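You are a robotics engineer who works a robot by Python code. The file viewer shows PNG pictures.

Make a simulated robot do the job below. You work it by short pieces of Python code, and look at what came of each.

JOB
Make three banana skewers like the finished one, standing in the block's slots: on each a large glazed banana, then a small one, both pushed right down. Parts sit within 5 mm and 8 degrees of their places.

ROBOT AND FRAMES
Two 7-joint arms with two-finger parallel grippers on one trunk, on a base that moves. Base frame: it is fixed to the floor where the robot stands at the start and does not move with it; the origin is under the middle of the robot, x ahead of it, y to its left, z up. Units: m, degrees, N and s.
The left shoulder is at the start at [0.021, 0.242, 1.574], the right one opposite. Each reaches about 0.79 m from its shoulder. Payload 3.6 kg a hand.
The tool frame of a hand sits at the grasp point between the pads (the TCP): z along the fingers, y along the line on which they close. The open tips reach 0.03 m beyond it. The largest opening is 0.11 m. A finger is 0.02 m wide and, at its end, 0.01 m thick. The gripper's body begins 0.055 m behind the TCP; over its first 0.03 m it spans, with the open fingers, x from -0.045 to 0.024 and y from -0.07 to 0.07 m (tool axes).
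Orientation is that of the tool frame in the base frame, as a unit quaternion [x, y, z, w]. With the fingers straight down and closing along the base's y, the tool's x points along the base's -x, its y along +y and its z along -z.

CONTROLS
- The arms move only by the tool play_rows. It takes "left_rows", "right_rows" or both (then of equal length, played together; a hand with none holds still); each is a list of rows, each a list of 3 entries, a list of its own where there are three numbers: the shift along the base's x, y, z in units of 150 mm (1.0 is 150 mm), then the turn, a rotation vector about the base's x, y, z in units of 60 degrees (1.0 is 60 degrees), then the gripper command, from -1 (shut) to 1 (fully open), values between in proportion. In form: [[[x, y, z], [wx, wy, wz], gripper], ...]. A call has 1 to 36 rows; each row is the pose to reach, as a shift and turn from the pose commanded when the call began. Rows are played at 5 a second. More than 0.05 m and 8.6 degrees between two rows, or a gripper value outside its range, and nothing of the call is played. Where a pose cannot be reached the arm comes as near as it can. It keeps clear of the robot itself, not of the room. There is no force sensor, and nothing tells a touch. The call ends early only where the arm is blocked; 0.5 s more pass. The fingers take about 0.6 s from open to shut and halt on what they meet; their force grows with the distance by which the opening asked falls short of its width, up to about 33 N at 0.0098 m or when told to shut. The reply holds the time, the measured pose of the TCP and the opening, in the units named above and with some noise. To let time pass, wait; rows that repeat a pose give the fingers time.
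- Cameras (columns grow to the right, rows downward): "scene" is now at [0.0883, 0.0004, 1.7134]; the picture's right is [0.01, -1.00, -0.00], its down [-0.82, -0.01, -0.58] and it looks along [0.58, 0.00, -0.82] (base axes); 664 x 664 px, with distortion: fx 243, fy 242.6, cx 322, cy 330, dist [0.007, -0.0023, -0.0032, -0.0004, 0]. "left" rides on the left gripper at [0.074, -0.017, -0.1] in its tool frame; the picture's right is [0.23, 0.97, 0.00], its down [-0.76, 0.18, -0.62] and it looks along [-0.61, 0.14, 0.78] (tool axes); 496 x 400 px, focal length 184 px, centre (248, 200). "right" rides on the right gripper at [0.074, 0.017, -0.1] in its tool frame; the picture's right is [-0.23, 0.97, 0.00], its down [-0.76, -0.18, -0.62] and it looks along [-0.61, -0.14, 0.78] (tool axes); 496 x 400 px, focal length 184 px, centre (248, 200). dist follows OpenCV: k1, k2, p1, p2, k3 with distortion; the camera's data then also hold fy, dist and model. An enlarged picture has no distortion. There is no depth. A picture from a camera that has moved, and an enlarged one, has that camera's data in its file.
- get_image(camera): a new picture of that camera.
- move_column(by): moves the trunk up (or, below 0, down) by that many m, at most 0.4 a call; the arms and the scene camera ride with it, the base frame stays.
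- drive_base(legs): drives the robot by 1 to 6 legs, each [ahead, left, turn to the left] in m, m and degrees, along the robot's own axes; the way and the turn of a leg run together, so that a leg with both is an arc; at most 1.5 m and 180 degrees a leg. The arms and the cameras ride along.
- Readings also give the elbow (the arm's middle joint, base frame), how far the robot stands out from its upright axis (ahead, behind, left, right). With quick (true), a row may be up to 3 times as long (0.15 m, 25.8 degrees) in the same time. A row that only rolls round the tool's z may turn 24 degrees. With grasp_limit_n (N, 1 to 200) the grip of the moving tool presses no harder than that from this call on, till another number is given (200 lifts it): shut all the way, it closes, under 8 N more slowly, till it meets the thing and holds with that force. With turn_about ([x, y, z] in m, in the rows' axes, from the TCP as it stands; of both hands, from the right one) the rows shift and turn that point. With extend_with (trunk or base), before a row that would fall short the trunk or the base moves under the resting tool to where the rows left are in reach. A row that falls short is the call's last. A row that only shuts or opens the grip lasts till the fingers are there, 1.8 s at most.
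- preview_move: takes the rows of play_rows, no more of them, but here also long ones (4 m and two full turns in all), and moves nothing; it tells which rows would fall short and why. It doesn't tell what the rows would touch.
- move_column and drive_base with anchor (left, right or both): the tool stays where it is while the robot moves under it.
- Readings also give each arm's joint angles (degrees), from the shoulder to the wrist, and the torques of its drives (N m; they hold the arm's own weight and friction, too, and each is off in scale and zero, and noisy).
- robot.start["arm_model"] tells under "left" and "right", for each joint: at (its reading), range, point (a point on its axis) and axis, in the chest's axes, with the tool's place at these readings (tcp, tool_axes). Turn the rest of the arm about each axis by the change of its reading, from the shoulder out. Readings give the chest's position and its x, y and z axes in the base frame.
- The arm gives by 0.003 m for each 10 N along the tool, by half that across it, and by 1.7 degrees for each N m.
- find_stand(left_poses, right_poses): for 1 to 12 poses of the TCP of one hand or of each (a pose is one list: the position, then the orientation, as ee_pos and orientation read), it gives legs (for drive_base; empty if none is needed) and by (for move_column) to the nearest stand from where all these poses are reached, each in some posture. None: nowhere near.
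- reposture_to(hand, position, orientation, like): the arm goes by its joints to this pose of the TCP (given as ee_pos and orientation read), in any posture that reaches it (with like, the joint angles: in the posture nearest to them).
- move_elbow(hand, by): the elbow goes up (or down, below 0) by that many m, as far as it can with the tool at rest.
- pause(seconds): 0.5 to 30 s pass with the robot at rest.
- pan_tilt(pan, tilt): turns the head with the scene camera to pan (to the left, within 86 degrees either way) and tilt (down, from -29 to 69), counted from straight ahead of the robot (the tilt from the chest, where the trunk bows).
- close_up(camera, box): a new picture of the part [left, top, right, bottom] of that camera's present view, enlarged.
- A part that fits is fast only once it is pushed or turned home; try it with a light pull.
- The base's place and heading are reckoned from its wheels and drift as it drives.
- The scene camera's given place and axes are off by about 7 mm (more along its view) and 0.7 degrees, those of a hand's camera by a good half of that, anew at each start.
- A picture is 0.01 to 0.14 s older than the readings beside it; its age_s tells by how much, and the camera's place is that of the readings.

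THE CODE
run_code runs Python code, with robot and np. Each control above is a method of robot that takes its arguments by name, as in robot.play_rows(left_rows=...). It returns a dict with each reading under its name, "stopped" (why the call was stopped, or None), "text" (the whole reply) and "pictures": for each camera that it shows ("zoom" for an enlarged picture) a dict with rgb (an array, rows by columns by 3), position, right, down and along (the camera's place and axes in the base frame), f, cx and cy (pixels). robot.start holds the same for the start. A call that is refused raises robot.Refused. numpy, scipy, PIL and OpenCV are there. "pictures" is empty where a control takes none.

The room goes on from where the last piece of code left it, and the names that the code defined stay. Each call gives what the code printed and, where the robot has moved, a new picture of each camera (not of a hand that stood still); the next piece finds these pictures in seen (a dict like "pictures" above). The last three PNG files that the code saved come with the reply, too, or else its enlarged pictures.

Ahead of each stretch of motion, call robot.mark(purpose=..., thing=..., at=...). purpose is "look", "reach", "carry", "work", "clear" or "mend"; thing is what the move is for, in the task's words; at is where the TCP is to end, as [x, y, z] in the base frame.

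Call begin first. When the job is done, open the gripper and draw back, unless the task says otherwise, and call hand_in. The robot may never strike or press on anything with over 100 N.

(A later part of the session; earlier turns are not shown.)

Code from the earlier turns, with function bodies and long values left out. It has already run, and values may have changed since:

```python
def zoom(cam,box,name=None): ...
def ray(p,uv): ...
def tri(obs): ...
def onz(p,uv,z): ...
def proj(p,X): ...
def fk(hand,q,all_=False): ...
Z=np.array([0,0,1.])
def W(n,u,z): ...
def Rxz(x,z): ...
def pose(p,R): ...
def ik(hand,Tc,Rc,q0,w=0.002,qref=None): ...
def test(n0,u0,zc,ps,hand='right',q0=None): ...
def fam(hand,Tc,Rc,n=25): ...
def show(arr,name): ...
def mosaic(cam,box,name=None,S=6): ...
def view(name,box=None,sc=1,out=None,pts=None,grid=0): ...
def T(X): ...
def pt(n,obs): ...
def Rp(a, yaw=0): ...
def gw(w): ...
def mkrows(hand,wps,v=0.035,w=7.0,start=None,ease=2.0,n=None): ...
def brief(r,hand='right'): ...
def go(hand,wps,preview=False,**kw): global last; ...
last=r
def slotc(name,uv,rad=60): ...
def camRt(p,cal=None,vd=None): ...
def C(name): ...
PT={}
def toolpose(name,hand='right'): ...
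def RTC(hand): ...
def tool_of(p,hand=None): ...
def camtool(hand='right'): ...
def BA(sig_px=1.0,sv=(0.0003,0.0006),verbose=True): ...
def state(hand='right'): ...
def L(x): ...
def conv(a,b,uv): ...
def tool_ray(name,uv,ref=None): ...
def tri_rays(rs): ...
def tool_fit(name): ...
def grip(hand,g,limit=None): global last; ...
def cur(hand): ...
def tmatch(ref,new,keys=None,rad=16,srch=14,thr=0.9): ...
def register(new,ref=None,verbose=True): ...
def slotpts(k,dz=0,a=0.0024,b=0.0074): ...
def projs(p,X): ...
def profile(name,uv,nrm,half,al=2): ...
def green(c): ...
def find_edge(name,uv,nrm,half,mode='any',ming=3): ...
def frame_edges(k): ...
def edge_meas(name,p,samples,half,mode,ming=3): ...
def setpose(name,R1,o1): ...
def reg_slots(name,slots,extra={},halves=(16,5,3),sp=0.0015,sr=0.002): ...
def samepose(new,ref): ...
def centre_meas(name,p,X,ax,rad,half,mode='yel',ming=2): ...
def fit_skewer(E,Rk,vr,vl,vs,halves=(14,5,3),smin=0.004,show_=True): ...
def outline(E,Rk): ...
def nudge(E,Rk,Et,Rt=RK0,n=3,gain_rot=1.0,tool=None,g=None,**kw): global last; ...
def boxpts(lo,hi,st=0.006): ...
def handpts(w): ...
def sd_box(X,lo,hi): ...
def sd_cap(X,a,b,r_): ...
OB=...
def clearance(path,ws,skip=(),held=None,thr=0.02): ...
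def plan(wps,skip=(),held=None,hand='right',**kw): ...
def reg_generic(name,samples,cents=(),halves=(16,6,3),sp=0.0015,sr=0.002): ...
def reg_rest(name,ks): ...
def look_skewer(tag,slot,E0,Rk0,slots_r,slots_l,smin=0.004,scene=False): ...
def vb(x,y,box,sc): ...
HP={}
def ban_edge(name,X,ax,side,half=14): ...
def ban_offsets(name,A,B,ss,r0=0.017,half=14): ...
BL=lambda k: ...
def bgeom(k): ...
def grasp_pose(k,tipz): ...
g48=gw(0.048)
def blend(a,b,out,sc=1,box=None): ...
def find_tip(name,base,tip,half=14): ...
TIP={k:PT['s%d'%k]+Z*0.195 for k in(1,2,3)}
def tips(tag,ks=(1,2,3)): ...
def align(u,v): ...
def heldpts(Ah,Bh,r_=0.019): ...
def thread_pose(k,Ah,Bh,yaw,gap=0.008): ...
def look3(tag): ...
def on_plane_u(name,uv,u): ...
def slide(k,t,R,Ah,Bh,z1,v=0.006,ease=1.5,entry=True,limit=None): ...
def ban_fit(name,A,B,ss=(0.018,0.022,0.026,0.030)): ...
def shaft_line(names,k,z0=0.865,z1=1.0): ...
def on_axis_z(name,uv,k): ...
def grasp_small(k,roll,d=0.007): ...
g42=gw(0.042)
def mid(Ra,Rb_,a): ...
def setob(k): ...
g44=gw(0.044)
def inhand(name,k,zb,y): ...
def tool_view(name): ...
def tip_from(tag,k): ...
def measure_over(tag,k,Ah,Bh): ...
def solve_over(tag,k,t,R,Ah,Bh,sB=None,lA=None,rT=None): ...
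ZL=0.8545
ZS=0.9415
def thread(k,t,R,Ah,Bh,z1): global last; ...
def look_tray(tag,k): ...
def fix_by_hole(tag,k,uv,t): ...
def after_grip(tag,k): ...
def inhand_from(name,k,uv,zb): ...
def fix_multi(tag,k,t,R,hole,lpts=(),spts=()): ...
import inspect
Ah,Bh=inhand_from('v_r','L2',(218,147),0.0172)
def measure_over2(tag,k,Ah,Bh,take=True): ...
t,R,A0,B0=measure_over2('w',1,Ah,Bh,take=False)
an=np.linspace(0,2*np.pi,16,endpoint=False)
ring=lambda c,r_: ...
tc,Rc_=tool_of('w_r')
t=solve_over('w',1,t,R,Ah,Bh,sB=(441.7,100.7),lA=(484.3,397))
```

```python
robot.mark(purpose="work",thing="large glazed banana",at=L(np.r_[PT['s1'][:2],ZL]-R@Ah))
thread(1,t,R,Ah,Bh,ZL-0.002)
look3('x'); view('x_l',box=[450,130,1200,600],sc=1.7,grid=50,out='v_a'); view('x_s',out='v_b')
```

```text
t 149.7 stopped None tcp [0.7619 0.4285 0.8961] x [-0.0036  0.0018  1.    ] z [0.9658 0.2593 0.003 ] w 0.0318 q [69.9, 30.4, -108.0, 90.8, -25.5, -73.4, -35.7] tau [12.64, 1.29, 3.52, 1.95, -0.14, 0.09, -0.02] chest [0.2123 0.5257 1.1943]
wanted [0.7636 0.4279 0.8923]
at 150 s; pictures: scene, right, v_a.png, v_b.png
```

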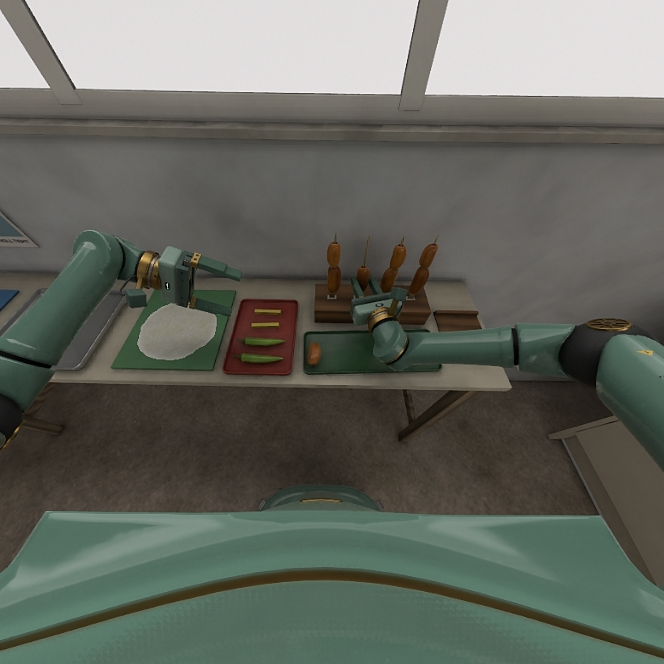

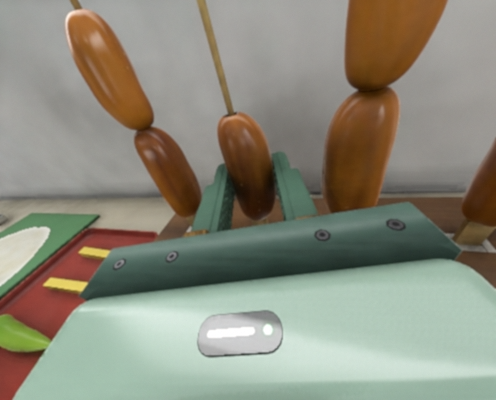

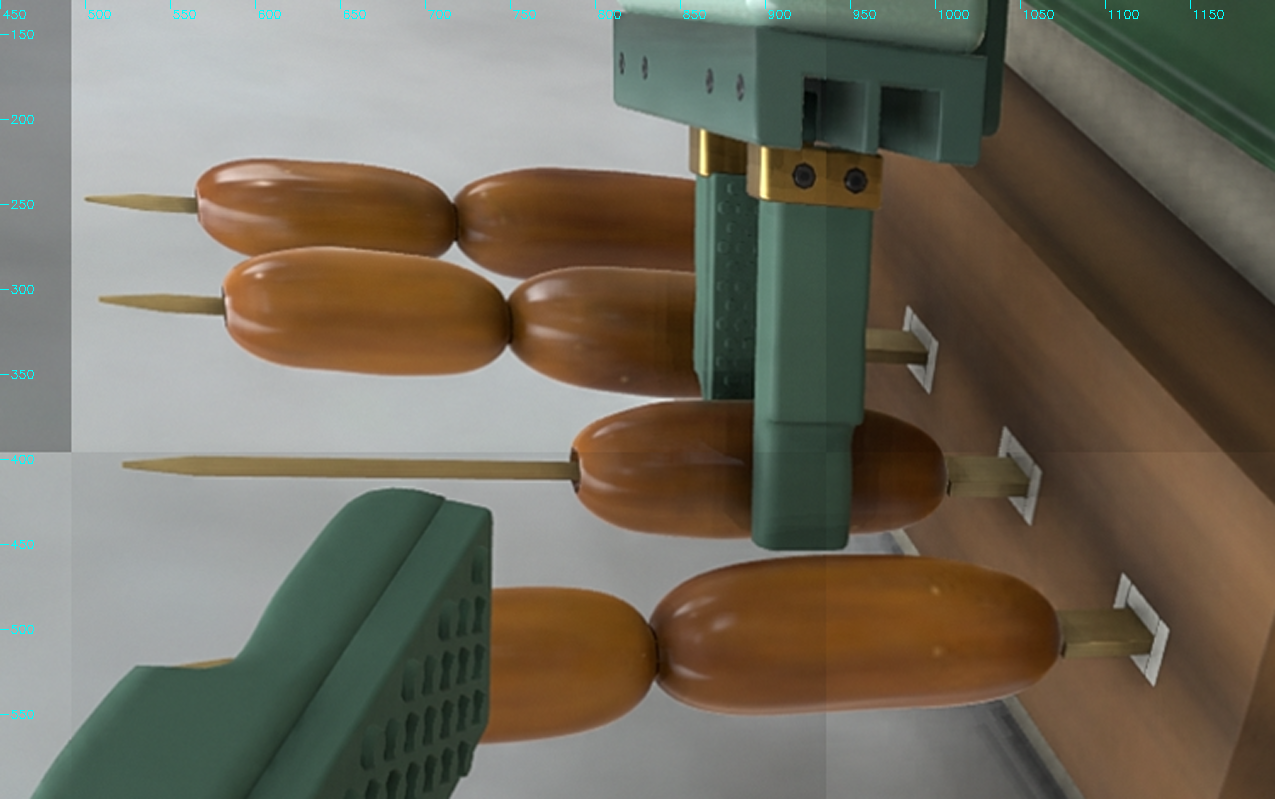

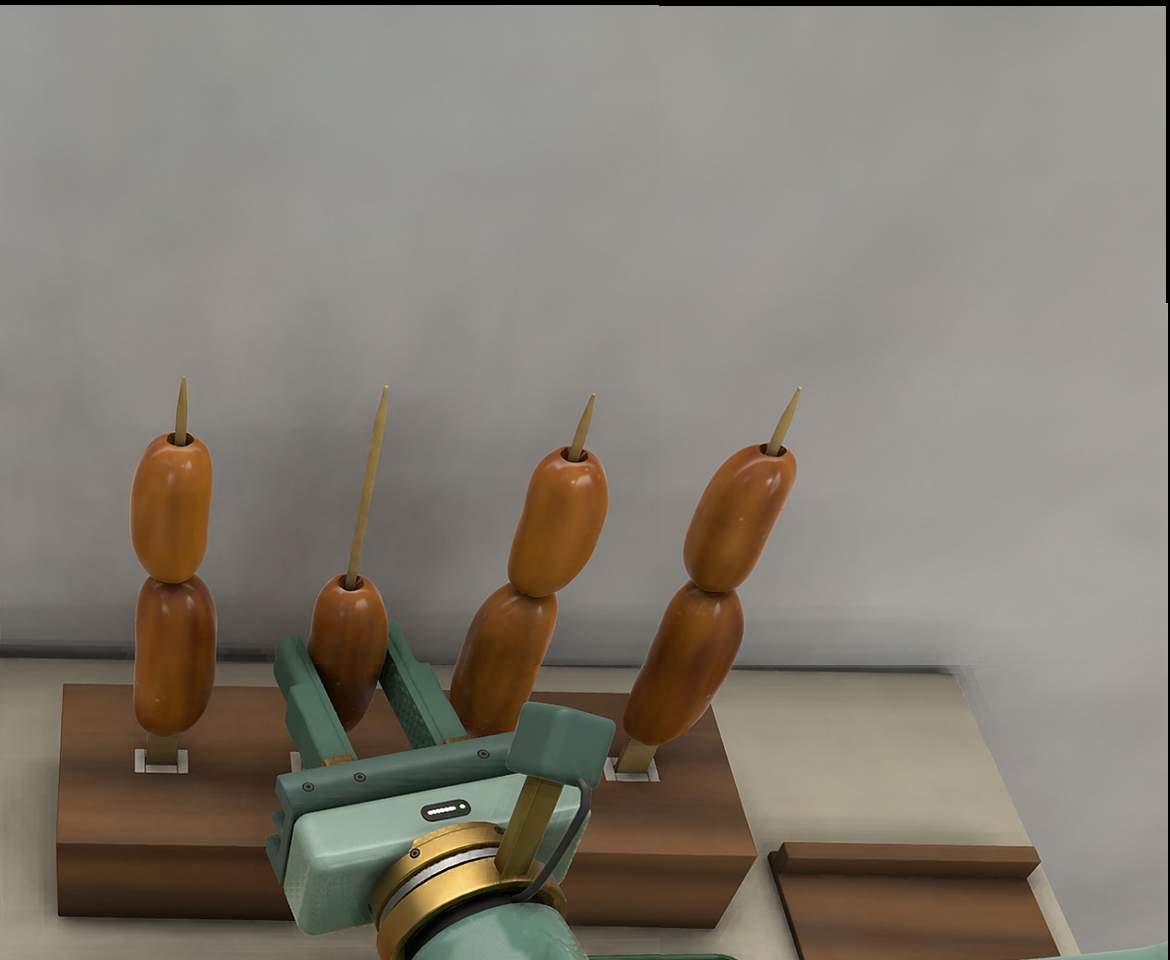

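```python
for z in (0.8525,0.8545,0.8565,0.9395,0.9415): print(z,proj(C('x_l'),np.r_[PT['s1'][:2],z]))
OB['b1']=('c',(0.7793,0.4356,0.87),(0.7793,0.4356,0.927),0.0175)
print(T(HP['S1a']),T(HP['S1b']), g48,g44,g42)
for roll in (4,6,8,10,12):
    GB,RB=grasp_small('S1',roll,d=0.0072); print(roll,T(GB),T(RB[:,0]),T(RB[:,2]))
    clearance([(GB-RB[:,2]*dz,RB) for dz in np.linspace(0.09,0,19)],0.042,thr=0.03)
```

```text
0.8525 [1008.6575  409.0255]
0.8545 [1004.1274  408.9701]
0.8565 [999.5787 408.9144]
0.9395 [792.7966 406.3848]
0.9415 [787.3374 406.318 ]
[0.5886 0.5549 0.7965] [0.6499 0.5544 0.797 ] -0.1272727272727272 -0.20000000000000007 -0.23636363636363633
4 [0.6187 0.5508 0.8196] [ 1.     -0.0086 -0.    ] [ 0.0006  0.0698 -0.9976]
clearance: {'fing-table': (0.0084, 18), 'fing-S1': (0.0051, 17), 'fing-tray': (0.0059, 18), 'fing-rimL': (0.0009, 18)}
6 [0.6187 0.55   0.8195] [ 1.     -0.0086  0.    ] [ 0.0009  0.1045 -0.9945]
clearance: {'fing-table': (0.0074, 18), 'fing-S1': (0.0051, 17), 'fing-tray': (0.0049, 18), 'fing-rimL': (0.0017, 18)}
8 [0.6187 0.5493 0.8194] [ 1.     -0.0086 -0.    ] [ 0.0012  0.1392 -0.9903]
clearance: {'fing-table': (0.0063, 18), 'fing-S1': (0.0051, 17), 'fing-tray': (0.0038, 18), 'fing-rimL': (0.0025, 18)}
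10 [0.6187 0.5485 0.8193] [ 1.     -0.0086  0.    ] [ 0.0015  0.1736 -0.9848]
clearance: {'fing-table': (0.0053, 18), 'fing-S1': (0.0051, 17), 'fing-tray': (0.0028, 18), 'fing-rimL': (0.0034, 18)}
12 [0.6187 0.5478 0.8192] [ 1.     -0.0086  0.    ] [ 0.0018  0.2079 -0.9781]
clearance: {'fing-table': (0.0043, 18), 'fing-S1': (0.0051, 17), 'fing-tray': (0.0018, 18), 'fing-rimL': (0.0043, 18)}
at 150 s; pictures: none, as the robot has not moved
```

```python
t,R=cur('right')
robot.mark(purpose="clear",thing="large glazed banana",at=L(t))
grip('right',g48)
t,R=cur('right')
GB,RB=grasp_small('S1',9,d=0.0072)
g41=0.041/0.055-1
wps=[(t-R[:,2]*0.045+Z*0.002,R,g48),(W(0.65,0.46,0.935),mid(R,RB,0.5),g44),(GB-RB[:,2]*0.085,RB,g41),(GB-RB[:,2]*0.036,RB,g41)]
path=plan(wps,v=0.024,w=6.5,ease=3,start=(t,R))
for p_,R_ in path: print(T(p_),T(R_[:,2]))
```

```text
t 150.4 stopped None tcp [0.7614 0.4286 0.8945] x [0.0054 0.0018 1.    ] z [ 0.9658  0.2593 -0.0056] w 0.0475 q [69.8, 30.4, -108.0, 90.8, -25.2, -73.2, -35.9] tau [16.98, 1.08, 5.55, 2.14, -0.67, -0.83, -0.13] chest [0.2127 0.5258 1.1942]
clearance: {'fing-sk1': (0.0169, 1), 'fing-S1': (0.0195, 20), 'fing-b2': (0.0065, 0), 'fing-b1': (0.0032, 1)}
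21 rows: every row is in reach
[0.7584 0.4266 0.8934] [ 0.9656  0.26   -0.0054]
[0.7471 0.4228 0.8937] [ 0.9656  0.26   -0.0054]
[0.7282 0.4175 0.8948] [ 0.9656  0.26   -0.0054]
[0.7101 0.4167 0.8973] [ 0.964   0.2562 -0.0707]
[0.6972 0.4198 0.9025] [ 0.9517  0.2492 -0.1791]
[0.6858 0.425  0.9096] [ 0.9274  0.2419 -0.2853]
[0.6758 0.4319 0.9176] [ 0.8914  0.2342 -0.3881]
[0.6671 0.4398 0.9252] [ 0.8441  0.2262 -0.4862]
[0.6594 0.4482 0.9312] [ 0.7861  0.218  -0.5784]
[0.6526 0.4567 0.9346] [ 0.7181  0.2098 -0.6636]
[0.6464 0.4652 0.9348] [ 0.6411  0.2016 -0.7405]
[0.6401 0.476  0.9333] [ 0.5559  0.1935 -0.8084]
[0.634  0.4884 0.9305] [ 0.4636  0.1857 -0.8664]
[0.6285 0.5013 0.9264] [ 0.3654  0.1782 -0.9136]
[0.6239 0.5138 0.921 ] [ 0.2625  0.1712 -0.9496]
[0.6205 0.5248 0.9146] [ 0.1562  0.1647 -0.9739]
[0.6188 0.5331 0.9069] [ 0.0478  0.1588 -0.9862]
[0.6186 0.5392 0.8903] [ 0.0013  0.1564 -0.9877]
[0.6186 0.5419 0.8707] [ 0.0013  0.1564 -0.9877]
[0.6187 0.543  0.8589] [ 0.0013  0.1564 -0.9877]
[0.6187 0.5433 0.855 ] [ 0.0013  0.1564 -0.9877]
at 151 s; pictures: scene, right
```

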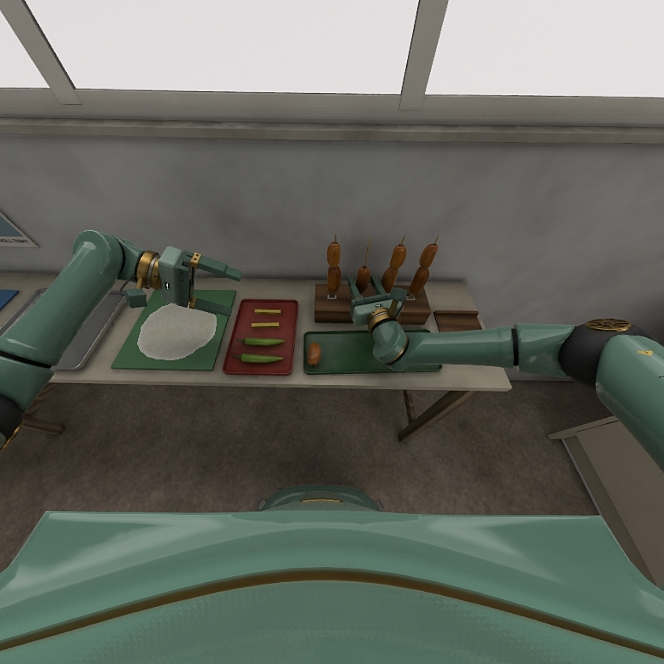

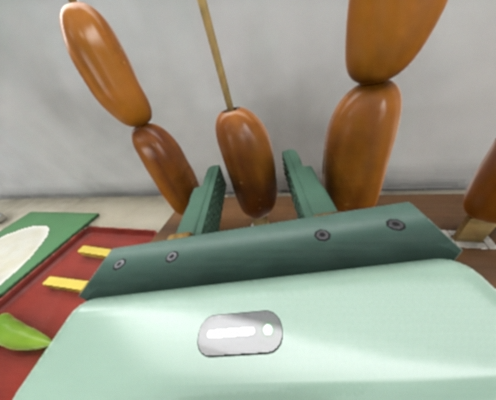

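```python
robot.mark(purpose="reach",thing="small glazed banana",at=L(GB))
go('right',wps,v=0.024,w=6.5,ease=3,start=(t,R))
t,R=look_tray('y','S1')
```

```text
t 155.3 stopped None tcp [0.6159 0.5435 0.8552] x [ 1.     -0.0058  0.0016] z [ 0.0025  0.1568 -0.9876] w 0.0417 q [79.1, 13.8, -93.0, 88.8, 99.1, -87.4, -77.1] tau [18.63, 0.3, 6.25, 2.44, -0.21, -0.04, -0.03] chest [0.2117 0.5259 1.195 ]
y_s ['BBFR', 'rl_far', 'rl_near'] res 0.21 moved [-0.04  0.01  0.06] [ 0.019  0.014 -0.019]
at 155 s; pictures: scene, right, v_a.png, v_b.png
```

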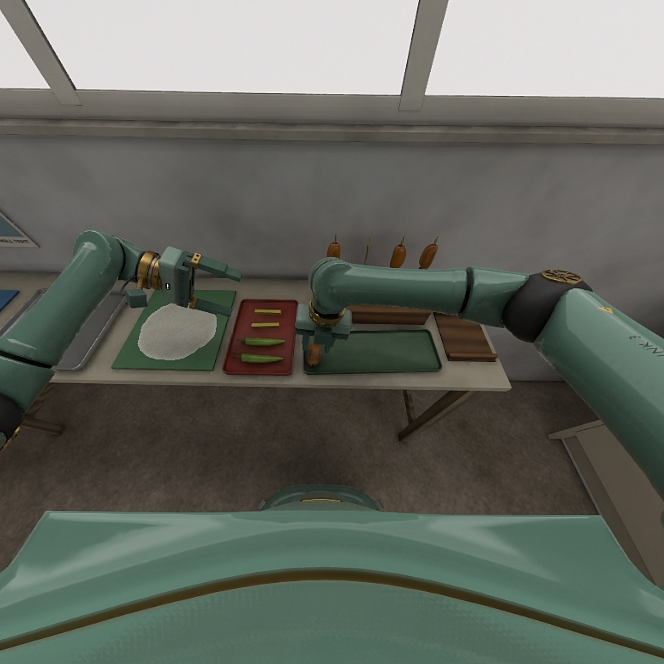

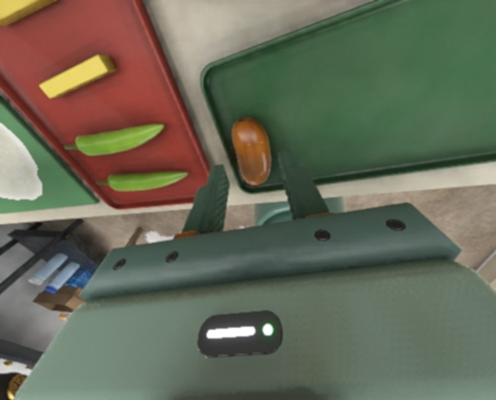

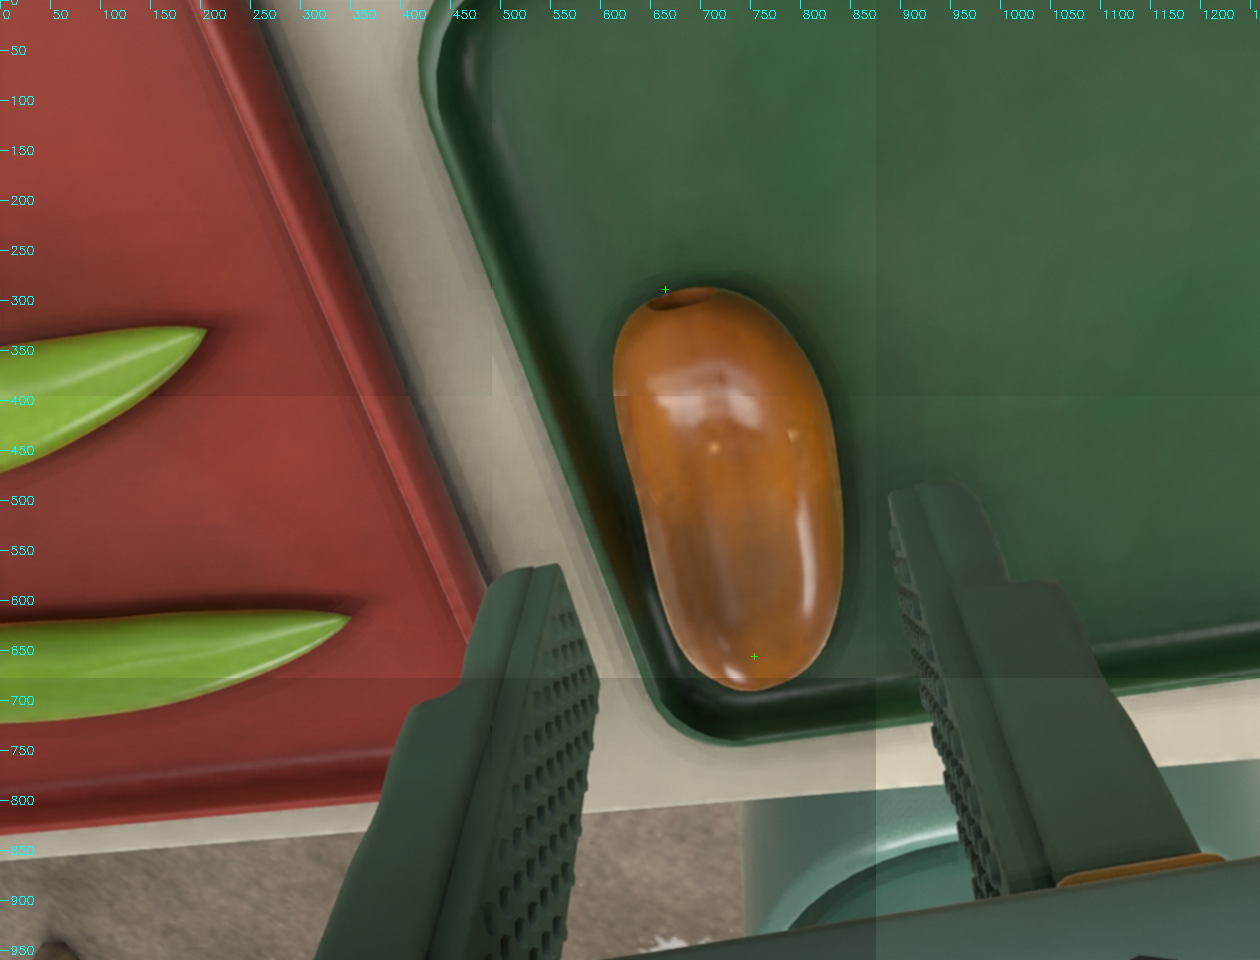

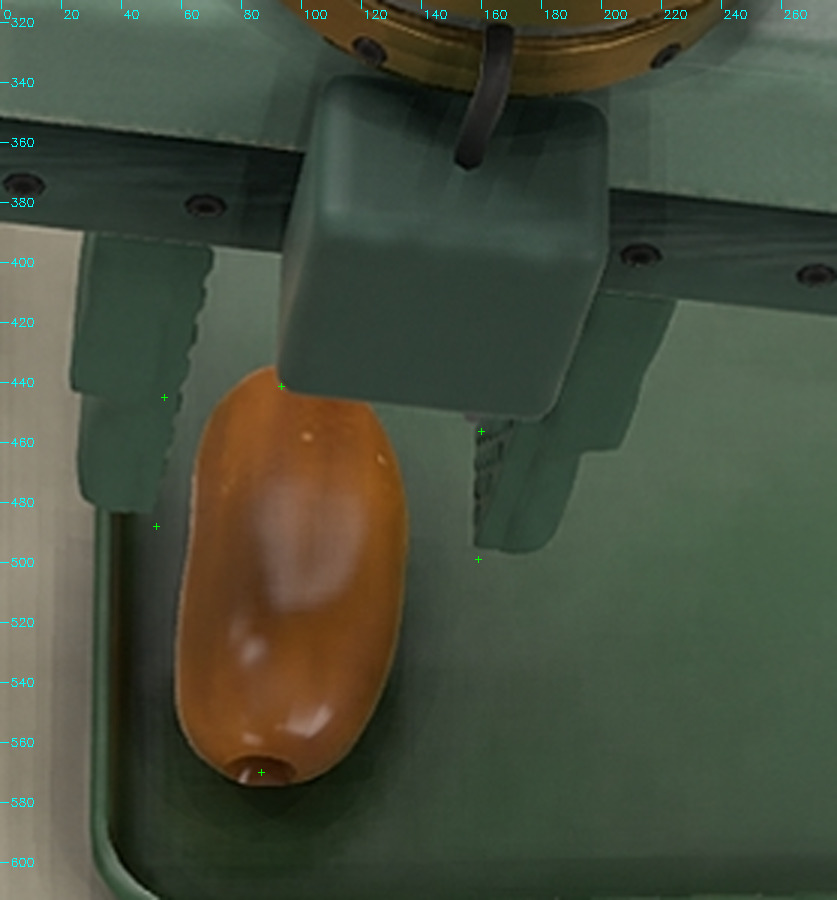

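```python
w=last['right_grip_width']
fl=np.array([-.0095,-(w/2+0.0008)+0.0004,0.0288]); fr=np.array([-.0095,(w/2+0.0008)+0.0004,0.0288])
t_read=t.copy()
t=fix_multi('y','S1',t,R,np.array([680,299]),spts=[(fl,np.array([49.5,483.5])),(fr,np.array([158,495]))])
print(T(t),T(GB))
tc,_=tool_of('y_r')
# rim and finger landing places drawn in the hand camera
F,Bd=handpts(0.0417)
Fl=[GB+RB@np.array([x,s*(0.0417/2+0.0008+th)+0.0004,0.0288]) for x in(-.0095,.0105) for s in(-1,1) for th in (0,0.010)]
print(np.round([T(x) for x in Fl],4))
rim=[W(*(np.array(OB['rimL'][1])*(1-a)+np.array(OB['rimL'][2])*a)) for a in np.linspace(0.1,0.9,9)]
view('y_r',box=[400,150,1050,800],sc=1.6,grid=50,pts=projs(C('y_r'),[X+tc-t for X in Fl+rim+[HP['S1a'],HP['S1b']]]),out='v_a')
```

```text
correction mm [1.6656 0.9635 0.688 ] [-1.  -0.1 -0.1 -0.  -0.8 -0.3]
[0.6185 0.5441 0.8555] [0.6187 0.5489 0.8194]
[[0.6094 0.5745 0.7943]
 [0.6095 0.5844 0.7958]
 [0.6091 0.5317 0.7875]
 [0.609  0.5219 0.7859]
 [0.6294 0.5743 0.7943]
 [0.6295 0.5842 0.7958]
 [0.6291 0.5316 0.7875]
 [0.629  0.5217 0.7859]]
at 155 s; pictures: v_a.png
```

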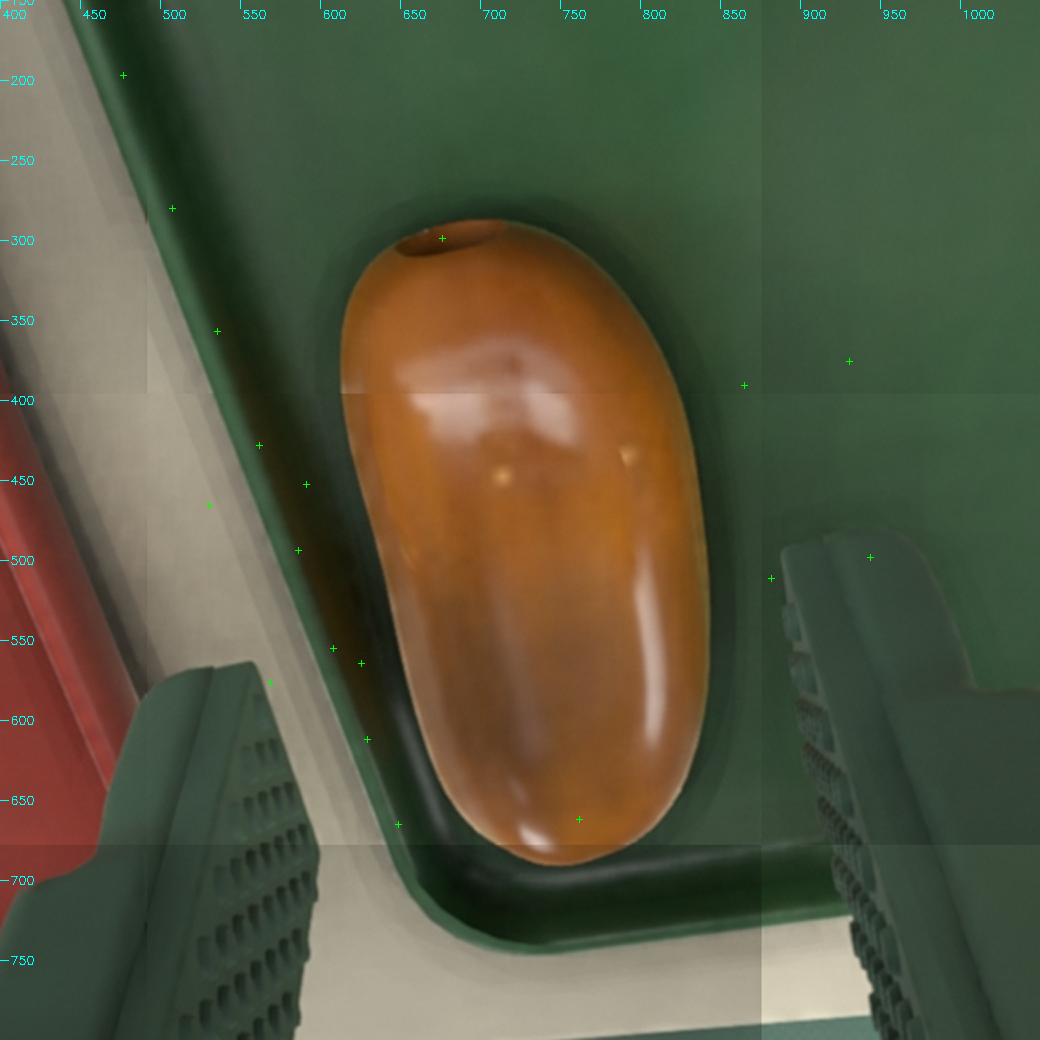

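```python
go('right',[(GB,RB,g41)],v=0.01,ease=1.5,start=(t,R))
grip('right',-1,limit=8)
t,R,Ah,Bh=after_grip('z','S1')
```

```text
t 156.9 stopped None tcp [0.6183 0.5476 0.8186] x [ 0.9999 -0.0158 -0.0023] z [ 0.0001  0.1522 -0.9884] w 0.0417 q [75.1, 11.8, -93.7, 83.9, 94.9, -84.3, -79.9] tau [17.38, 0.08, 6.46, 2.65, -0.16, 0.14, -0.16] chest [0.2117 0.5258 1.195 ]
t 158.3 stopped None tcp [0.6181 0.5481 0.8188] x [ 0.9999 -0.0158 -0.0023] z [ 0.0001  0.1522 -0.9884] w 0.0291 q [75.2, 11.7, -93.7, 83.8, 95.1, -84.4, -79.8] tau [18.23, 0.11, 6.18, 3.12, -0.17, 0.03, -0.05] chest [0.2117 0.5259 1.195 ]
[0.6183 0.5484 0.8185] [-0.0297 -0.0026  0.0228] [ 0.0316 -0.0031  0.0222]
at 158 s; pictures: scene, right, v_c.png
```

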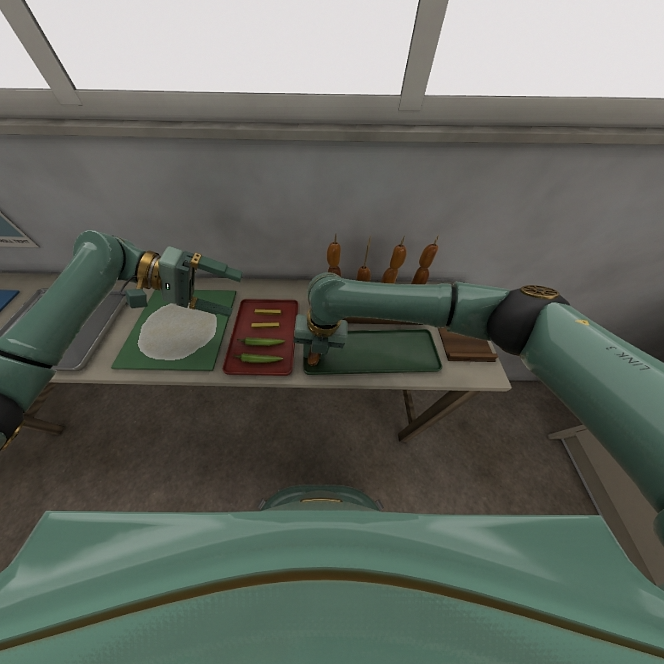

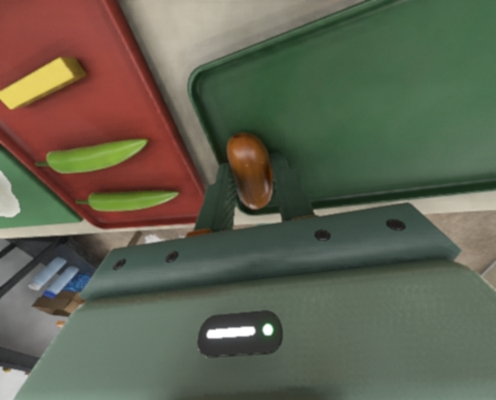

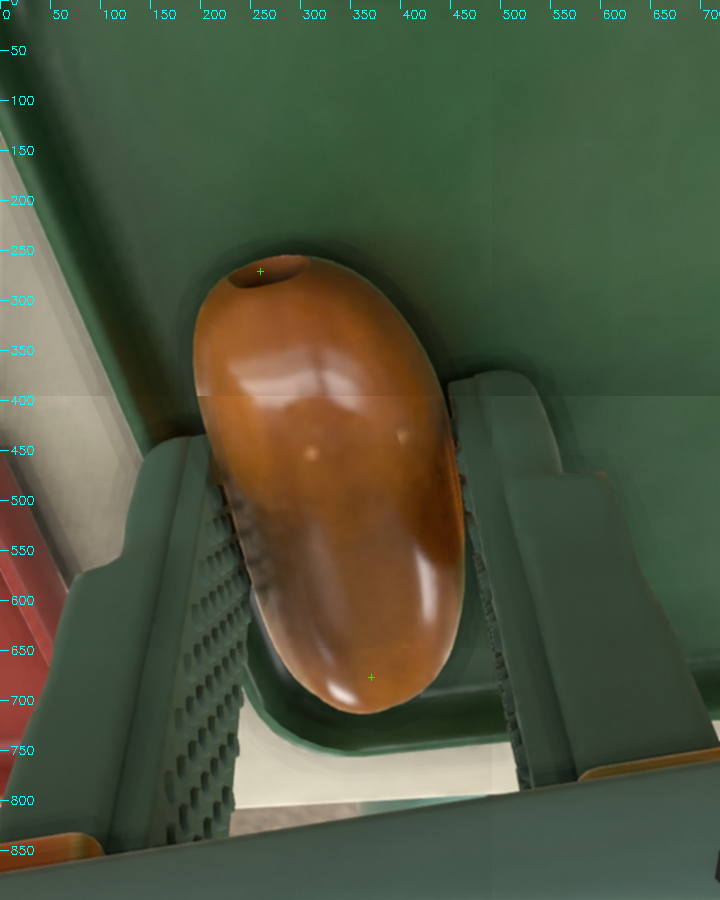

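```python
Ah,Bh=inhand_from('z_r','S1',(268,271),0.0224)
OB.pop('S1',None)
TIP1_old=TIP[1].copy()
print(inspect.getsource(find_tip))
try:
    tips('aa',ks=(1,))
except Exception as e:
    print('fail',e)
    view('aa_s',pts=[proj(C('aa_s'),TIP[1])],out='v_a'); view('aa_l',pts=[proj(C('aa_l'),TIP[1])],out='v_b')
```

```text
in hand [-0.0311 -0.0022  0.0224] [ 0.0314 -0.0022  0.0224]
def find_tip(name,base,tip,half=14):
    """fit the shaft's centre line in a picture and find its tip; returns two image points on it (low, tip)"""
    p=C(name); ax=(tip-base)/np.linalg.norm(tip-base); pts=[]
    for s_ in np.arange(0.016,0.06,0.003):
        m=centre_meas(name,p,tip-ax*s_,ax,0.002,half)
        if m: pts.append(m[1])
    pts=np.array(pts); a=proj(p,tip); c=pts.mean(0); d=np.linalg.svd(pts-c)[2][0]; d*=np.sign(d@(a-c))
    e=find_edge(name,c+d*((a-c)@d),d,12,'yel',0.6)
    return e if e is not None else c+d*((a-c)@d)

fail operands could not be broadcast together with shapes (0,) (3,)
at 158 s; pictures: v_a.png, v_b.png
```

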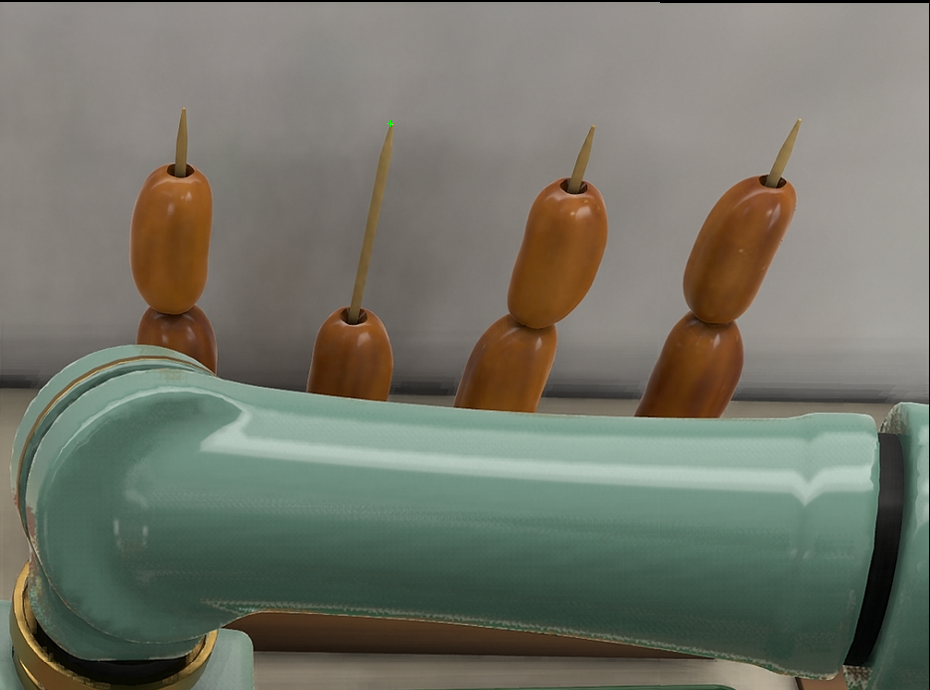

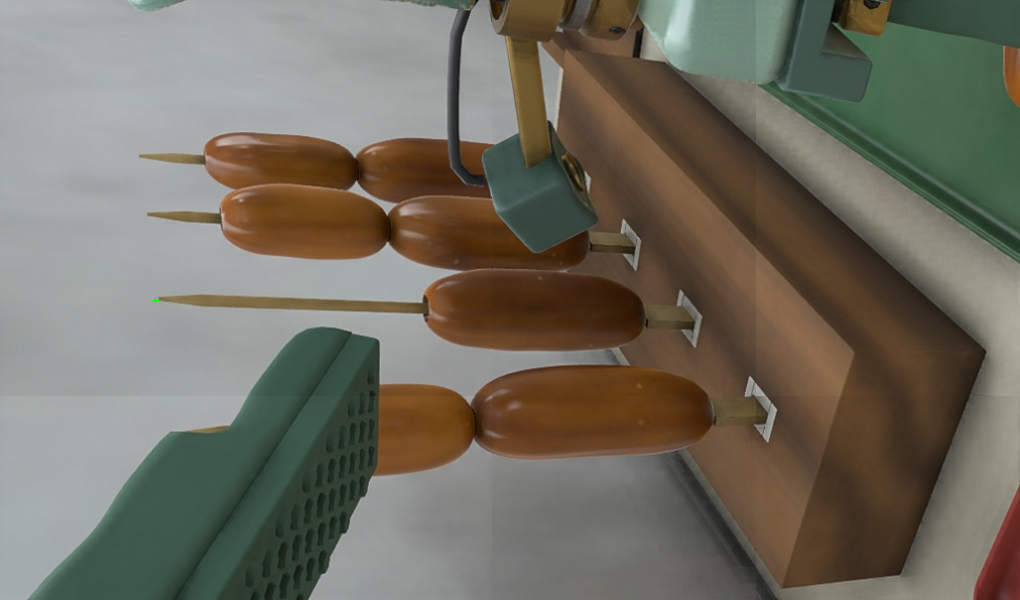

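```python
print(T(TIP[1]),T(TIP1_old))
pre,Rt=thread_pose(1,Ah,Bh,yaw=15,gap=0.010)
wps=[(t-R[:,2]*0.055,mid(R,Rt,0.02),-1),(W(0.645,0.485,0.99),mid(R,Rt,0.5),-1),(W(0.71,0.44,1.083),mid(R,Rt,0.95),-1),(pre+Z*0.011,Rt,-1),(pre,Rt,-1)]
path=plan(wps,held=heldpts(Ah,Bh,0.017),v=0.03,w=6.5,start=(t,R),ease=3)
for p_,R_ in path: print(T(p_),T(p_+R_@Ah))
clearance([(pre-Z*dz,Rt) for dz in np.linspace(0,0.1,20)],0.044,skip=('sk1',),thr=0.03)
```

```text
[0.7748 0.4359 1.03  ] [0.7748 0.4359 1.03  ]
clearance: {'fing-table': (0.0109, 0), 'fing-tray': (0.0084, 0), 'fing-rimL': (0.0071, 0), 'held-table': (0.0048, 0), 'held-sk1': (0.0099, 19), 'held-tray': (0.0023, 0), 'held-rimL': (0.0084, 0), 'held-rimN': (0.0145, 0)}
20 rows: every row is in reach
[0.6183 0.5478 0.8234] [0.5872 0.5539 0.8017]
[0.6183 0.5459 0.8381] [0.5874 0.552  0.8161]
[0.6183 0.5421 0.8625] [0.5877 0.5482 0.8401]
[0.6187 0.5361 0.887 ] [0.59   0.5421 0.8622]
[0.6205 0.5289 0.9068] [0.5947 0.5349 0.879 ]
[0.6237 0.5208 0.9247] [0.6011 0.5268 0.8943]
[0.6279 0.5121 0.9412] [0.6088 0.5181 0.9084]
[0.6329 0.5032 0.9567] [0.6174 0.5092 0.9221]
[0.6383 0.4945 0.9719] [0.6268 0.5006 0.9358]
[0.644  0.4864 0.9872] [0.6365 0.4926 0.9501]
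[0.65  0.479 1.004] [0.6466 0.4853 0.9663]
[0.6569 0.4719 1.023 ] [0.6578 0.4785 0.9852]
[0.6653 0.4651 1.0422] [0.6703 0.4718 1.0047]
[0.6752 0.4583 1.0597] [0.6842 0.4653 1.023 ]
[0.6869 0.4514 1.0735] [0.7    0.4586 1.0381]
[0.7009 0.4442 1.0816] [0.7178 0.4518 1.048 ]
[0.722  0.436  1.0829] [0.7417 0.4438 1.0509]
[0.7459 0.4298 1.0825] [0.7666 0.4376 1.0511]
[0.7533 0.428  1.0758] [0.7748 0.4359 1.0449]
[0.7533 0.428  1.0708] [0.7748 0.4359 1.04  ]
clearance: {'fing-fin': (0.024, 19), 'fing-sk2': (0.027, 6), 'fing-b2': (0.0111, 19), 'fing-b1': (0.0223, 19)}
at 158 s; pictures: scene
```

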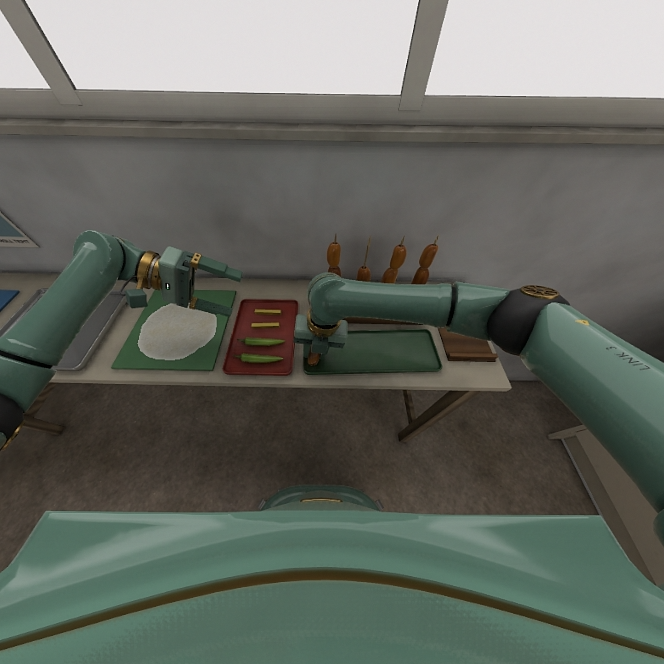

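```python
robot.mark(purpose="carry",thing="small glazed banana",at=L(pre))
go('right',wps,v=0.03,w=6.5,start=(t,R),ease=3)
t,R,A0,B0=measure_over2('ab',1,Ah,Bh)
print(ban_fit('ab_l',A0,B0,ss=(0.014,0.017,0.020)))
```

```text
t 162.6 stopped None tcp [0.7529 0.4284 1.0705] x [-0.0125  0.0062  0.9999] z [0.9646 0.2634 0.0105] w 0.0291 q [89.7, 39.8, -103.8, 115.9, -0.4, -76.8, -53.0] tau [16.79, 0.52, 7.22, 1.54, -0.86, -0.91, -0.06] chest [0.2113 0.5264 1.1938]
by readings: lower mouth - tip [-0.2701  0.3767  9.729 ]
left [[483.2 388.3]
 [245.2 382.1]
 [516.8 389.2]]
scene [[393.6 365.9]
 [427.1 183.7]
 [389.8 390.8]]
right [[375.2 685.1]
 [268.6 270.8]
 [389.7 732.4]]
ab_l mid lo [-1.42 -1.51 -1.58] hi [-1.37 -1.59 -1.88] w [26.9 26.2 24.9 26.5 25.7 24.3] tilt [ 0.11 -0.13 -0.42] side [-0.8957 -0.4446 -0.0079]
(np.float64(-0.0015583480038322117), np.float64(-0.0021993616413467573), array([-0.997 , -0.0767, -0.0079]))
at 163 s; pictures: scene, right, v_a.png, v_b.png, v_c.png
```

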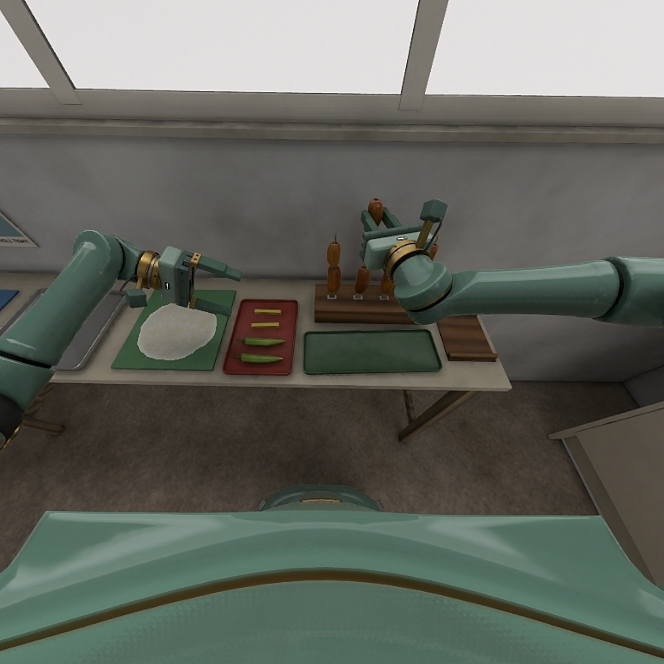

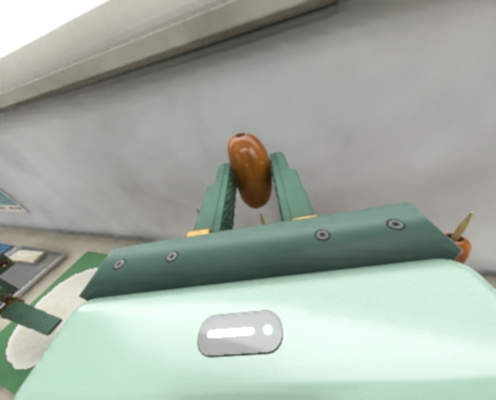

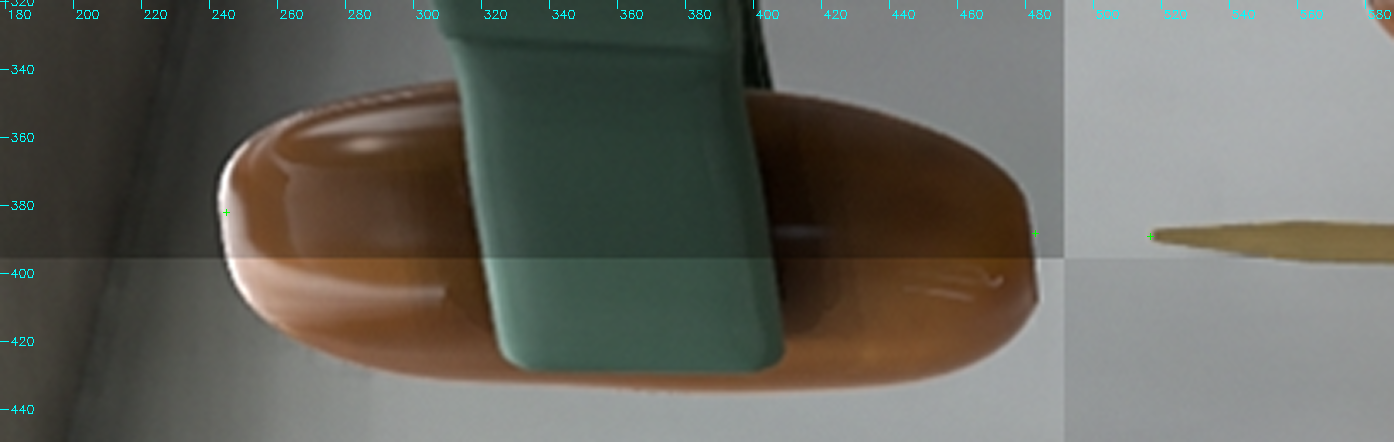

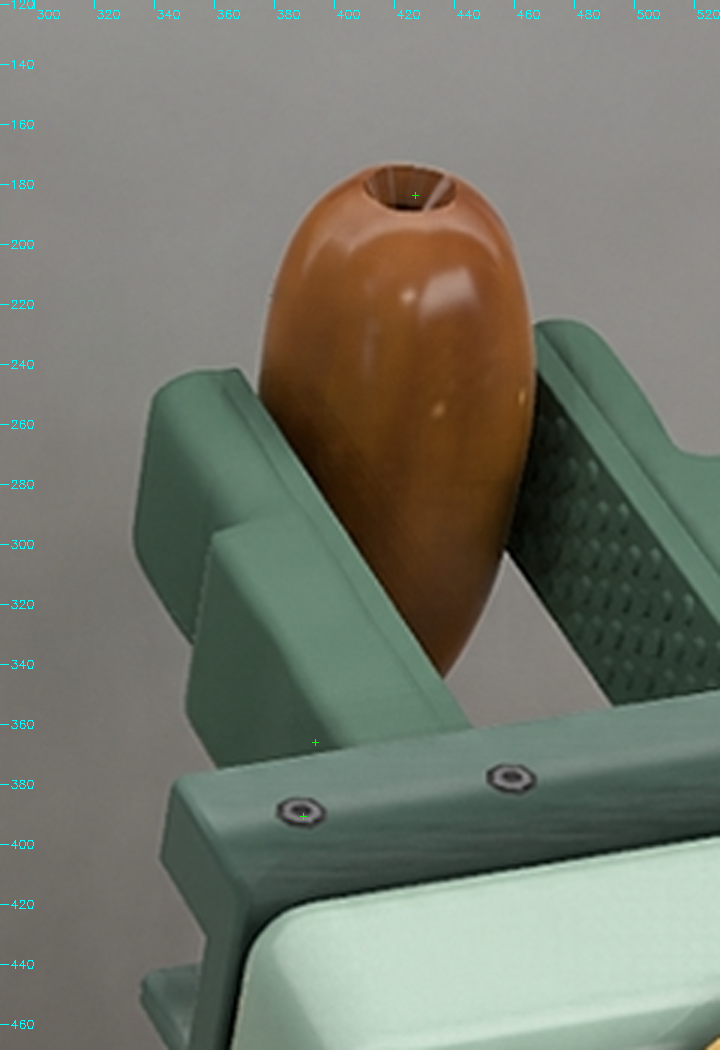

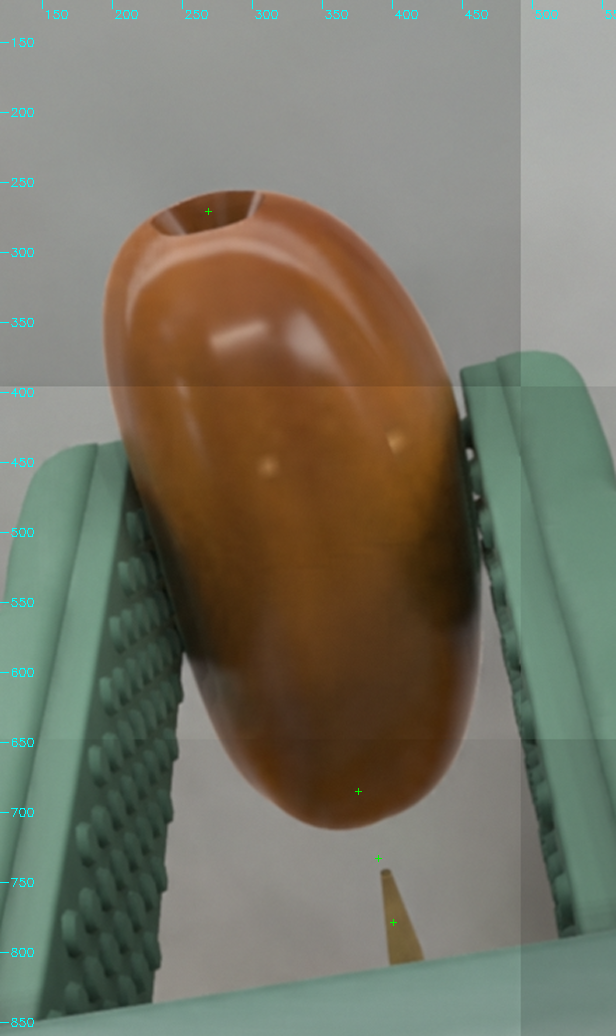

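```python
t_read=t.copy()
t=solve_over('ab',1,t,R,Ah,Bh,sB=(425.2,181.3),lA=(482,393),rT=(395,740))
```

```text
hand correction mm [1.1466 0.8199 0.4284] res [-0.5 -0.5  0.2 -0.3 -0.3 -0.1] lower mouth - tip [ 0.8765  1.1966 10.1574]
at 163 s; pictures: none, as the robot has not moved
```

```python
robot.mark(purpose="work",thing="small glazed banana",at=L(np.r_[PT['s1'][:2],ZS]-R@Ah))
thread(1,t,R,Ah,Bh,ZS-0.0015)
look3('ac'); view('ac_l',box=[450,130,1200,600],sc=1.7,grid=50,out='v_a'); view('ac_s',out='v_b')
```

```text
t 165.6 stopped None tcp [0.7578 0.4261 0.9731] x [-0.0071 -0.0054  1.    ] z [0.9643 0.2647 0.0083] w 0.0292 q [78.8, 35.9, -107.3, 104.5, -15.3, -75.1, -43.2] tau [13.83, 1.04, 4.85, 1.07, -0.24, -0.18, -0.13] chest [0.2108 0.5265 1.1936]
wanted [0.7583 0.4275 0.9711]
at 166 s; pictures: scene, right, v_a.png, v_b.png
```

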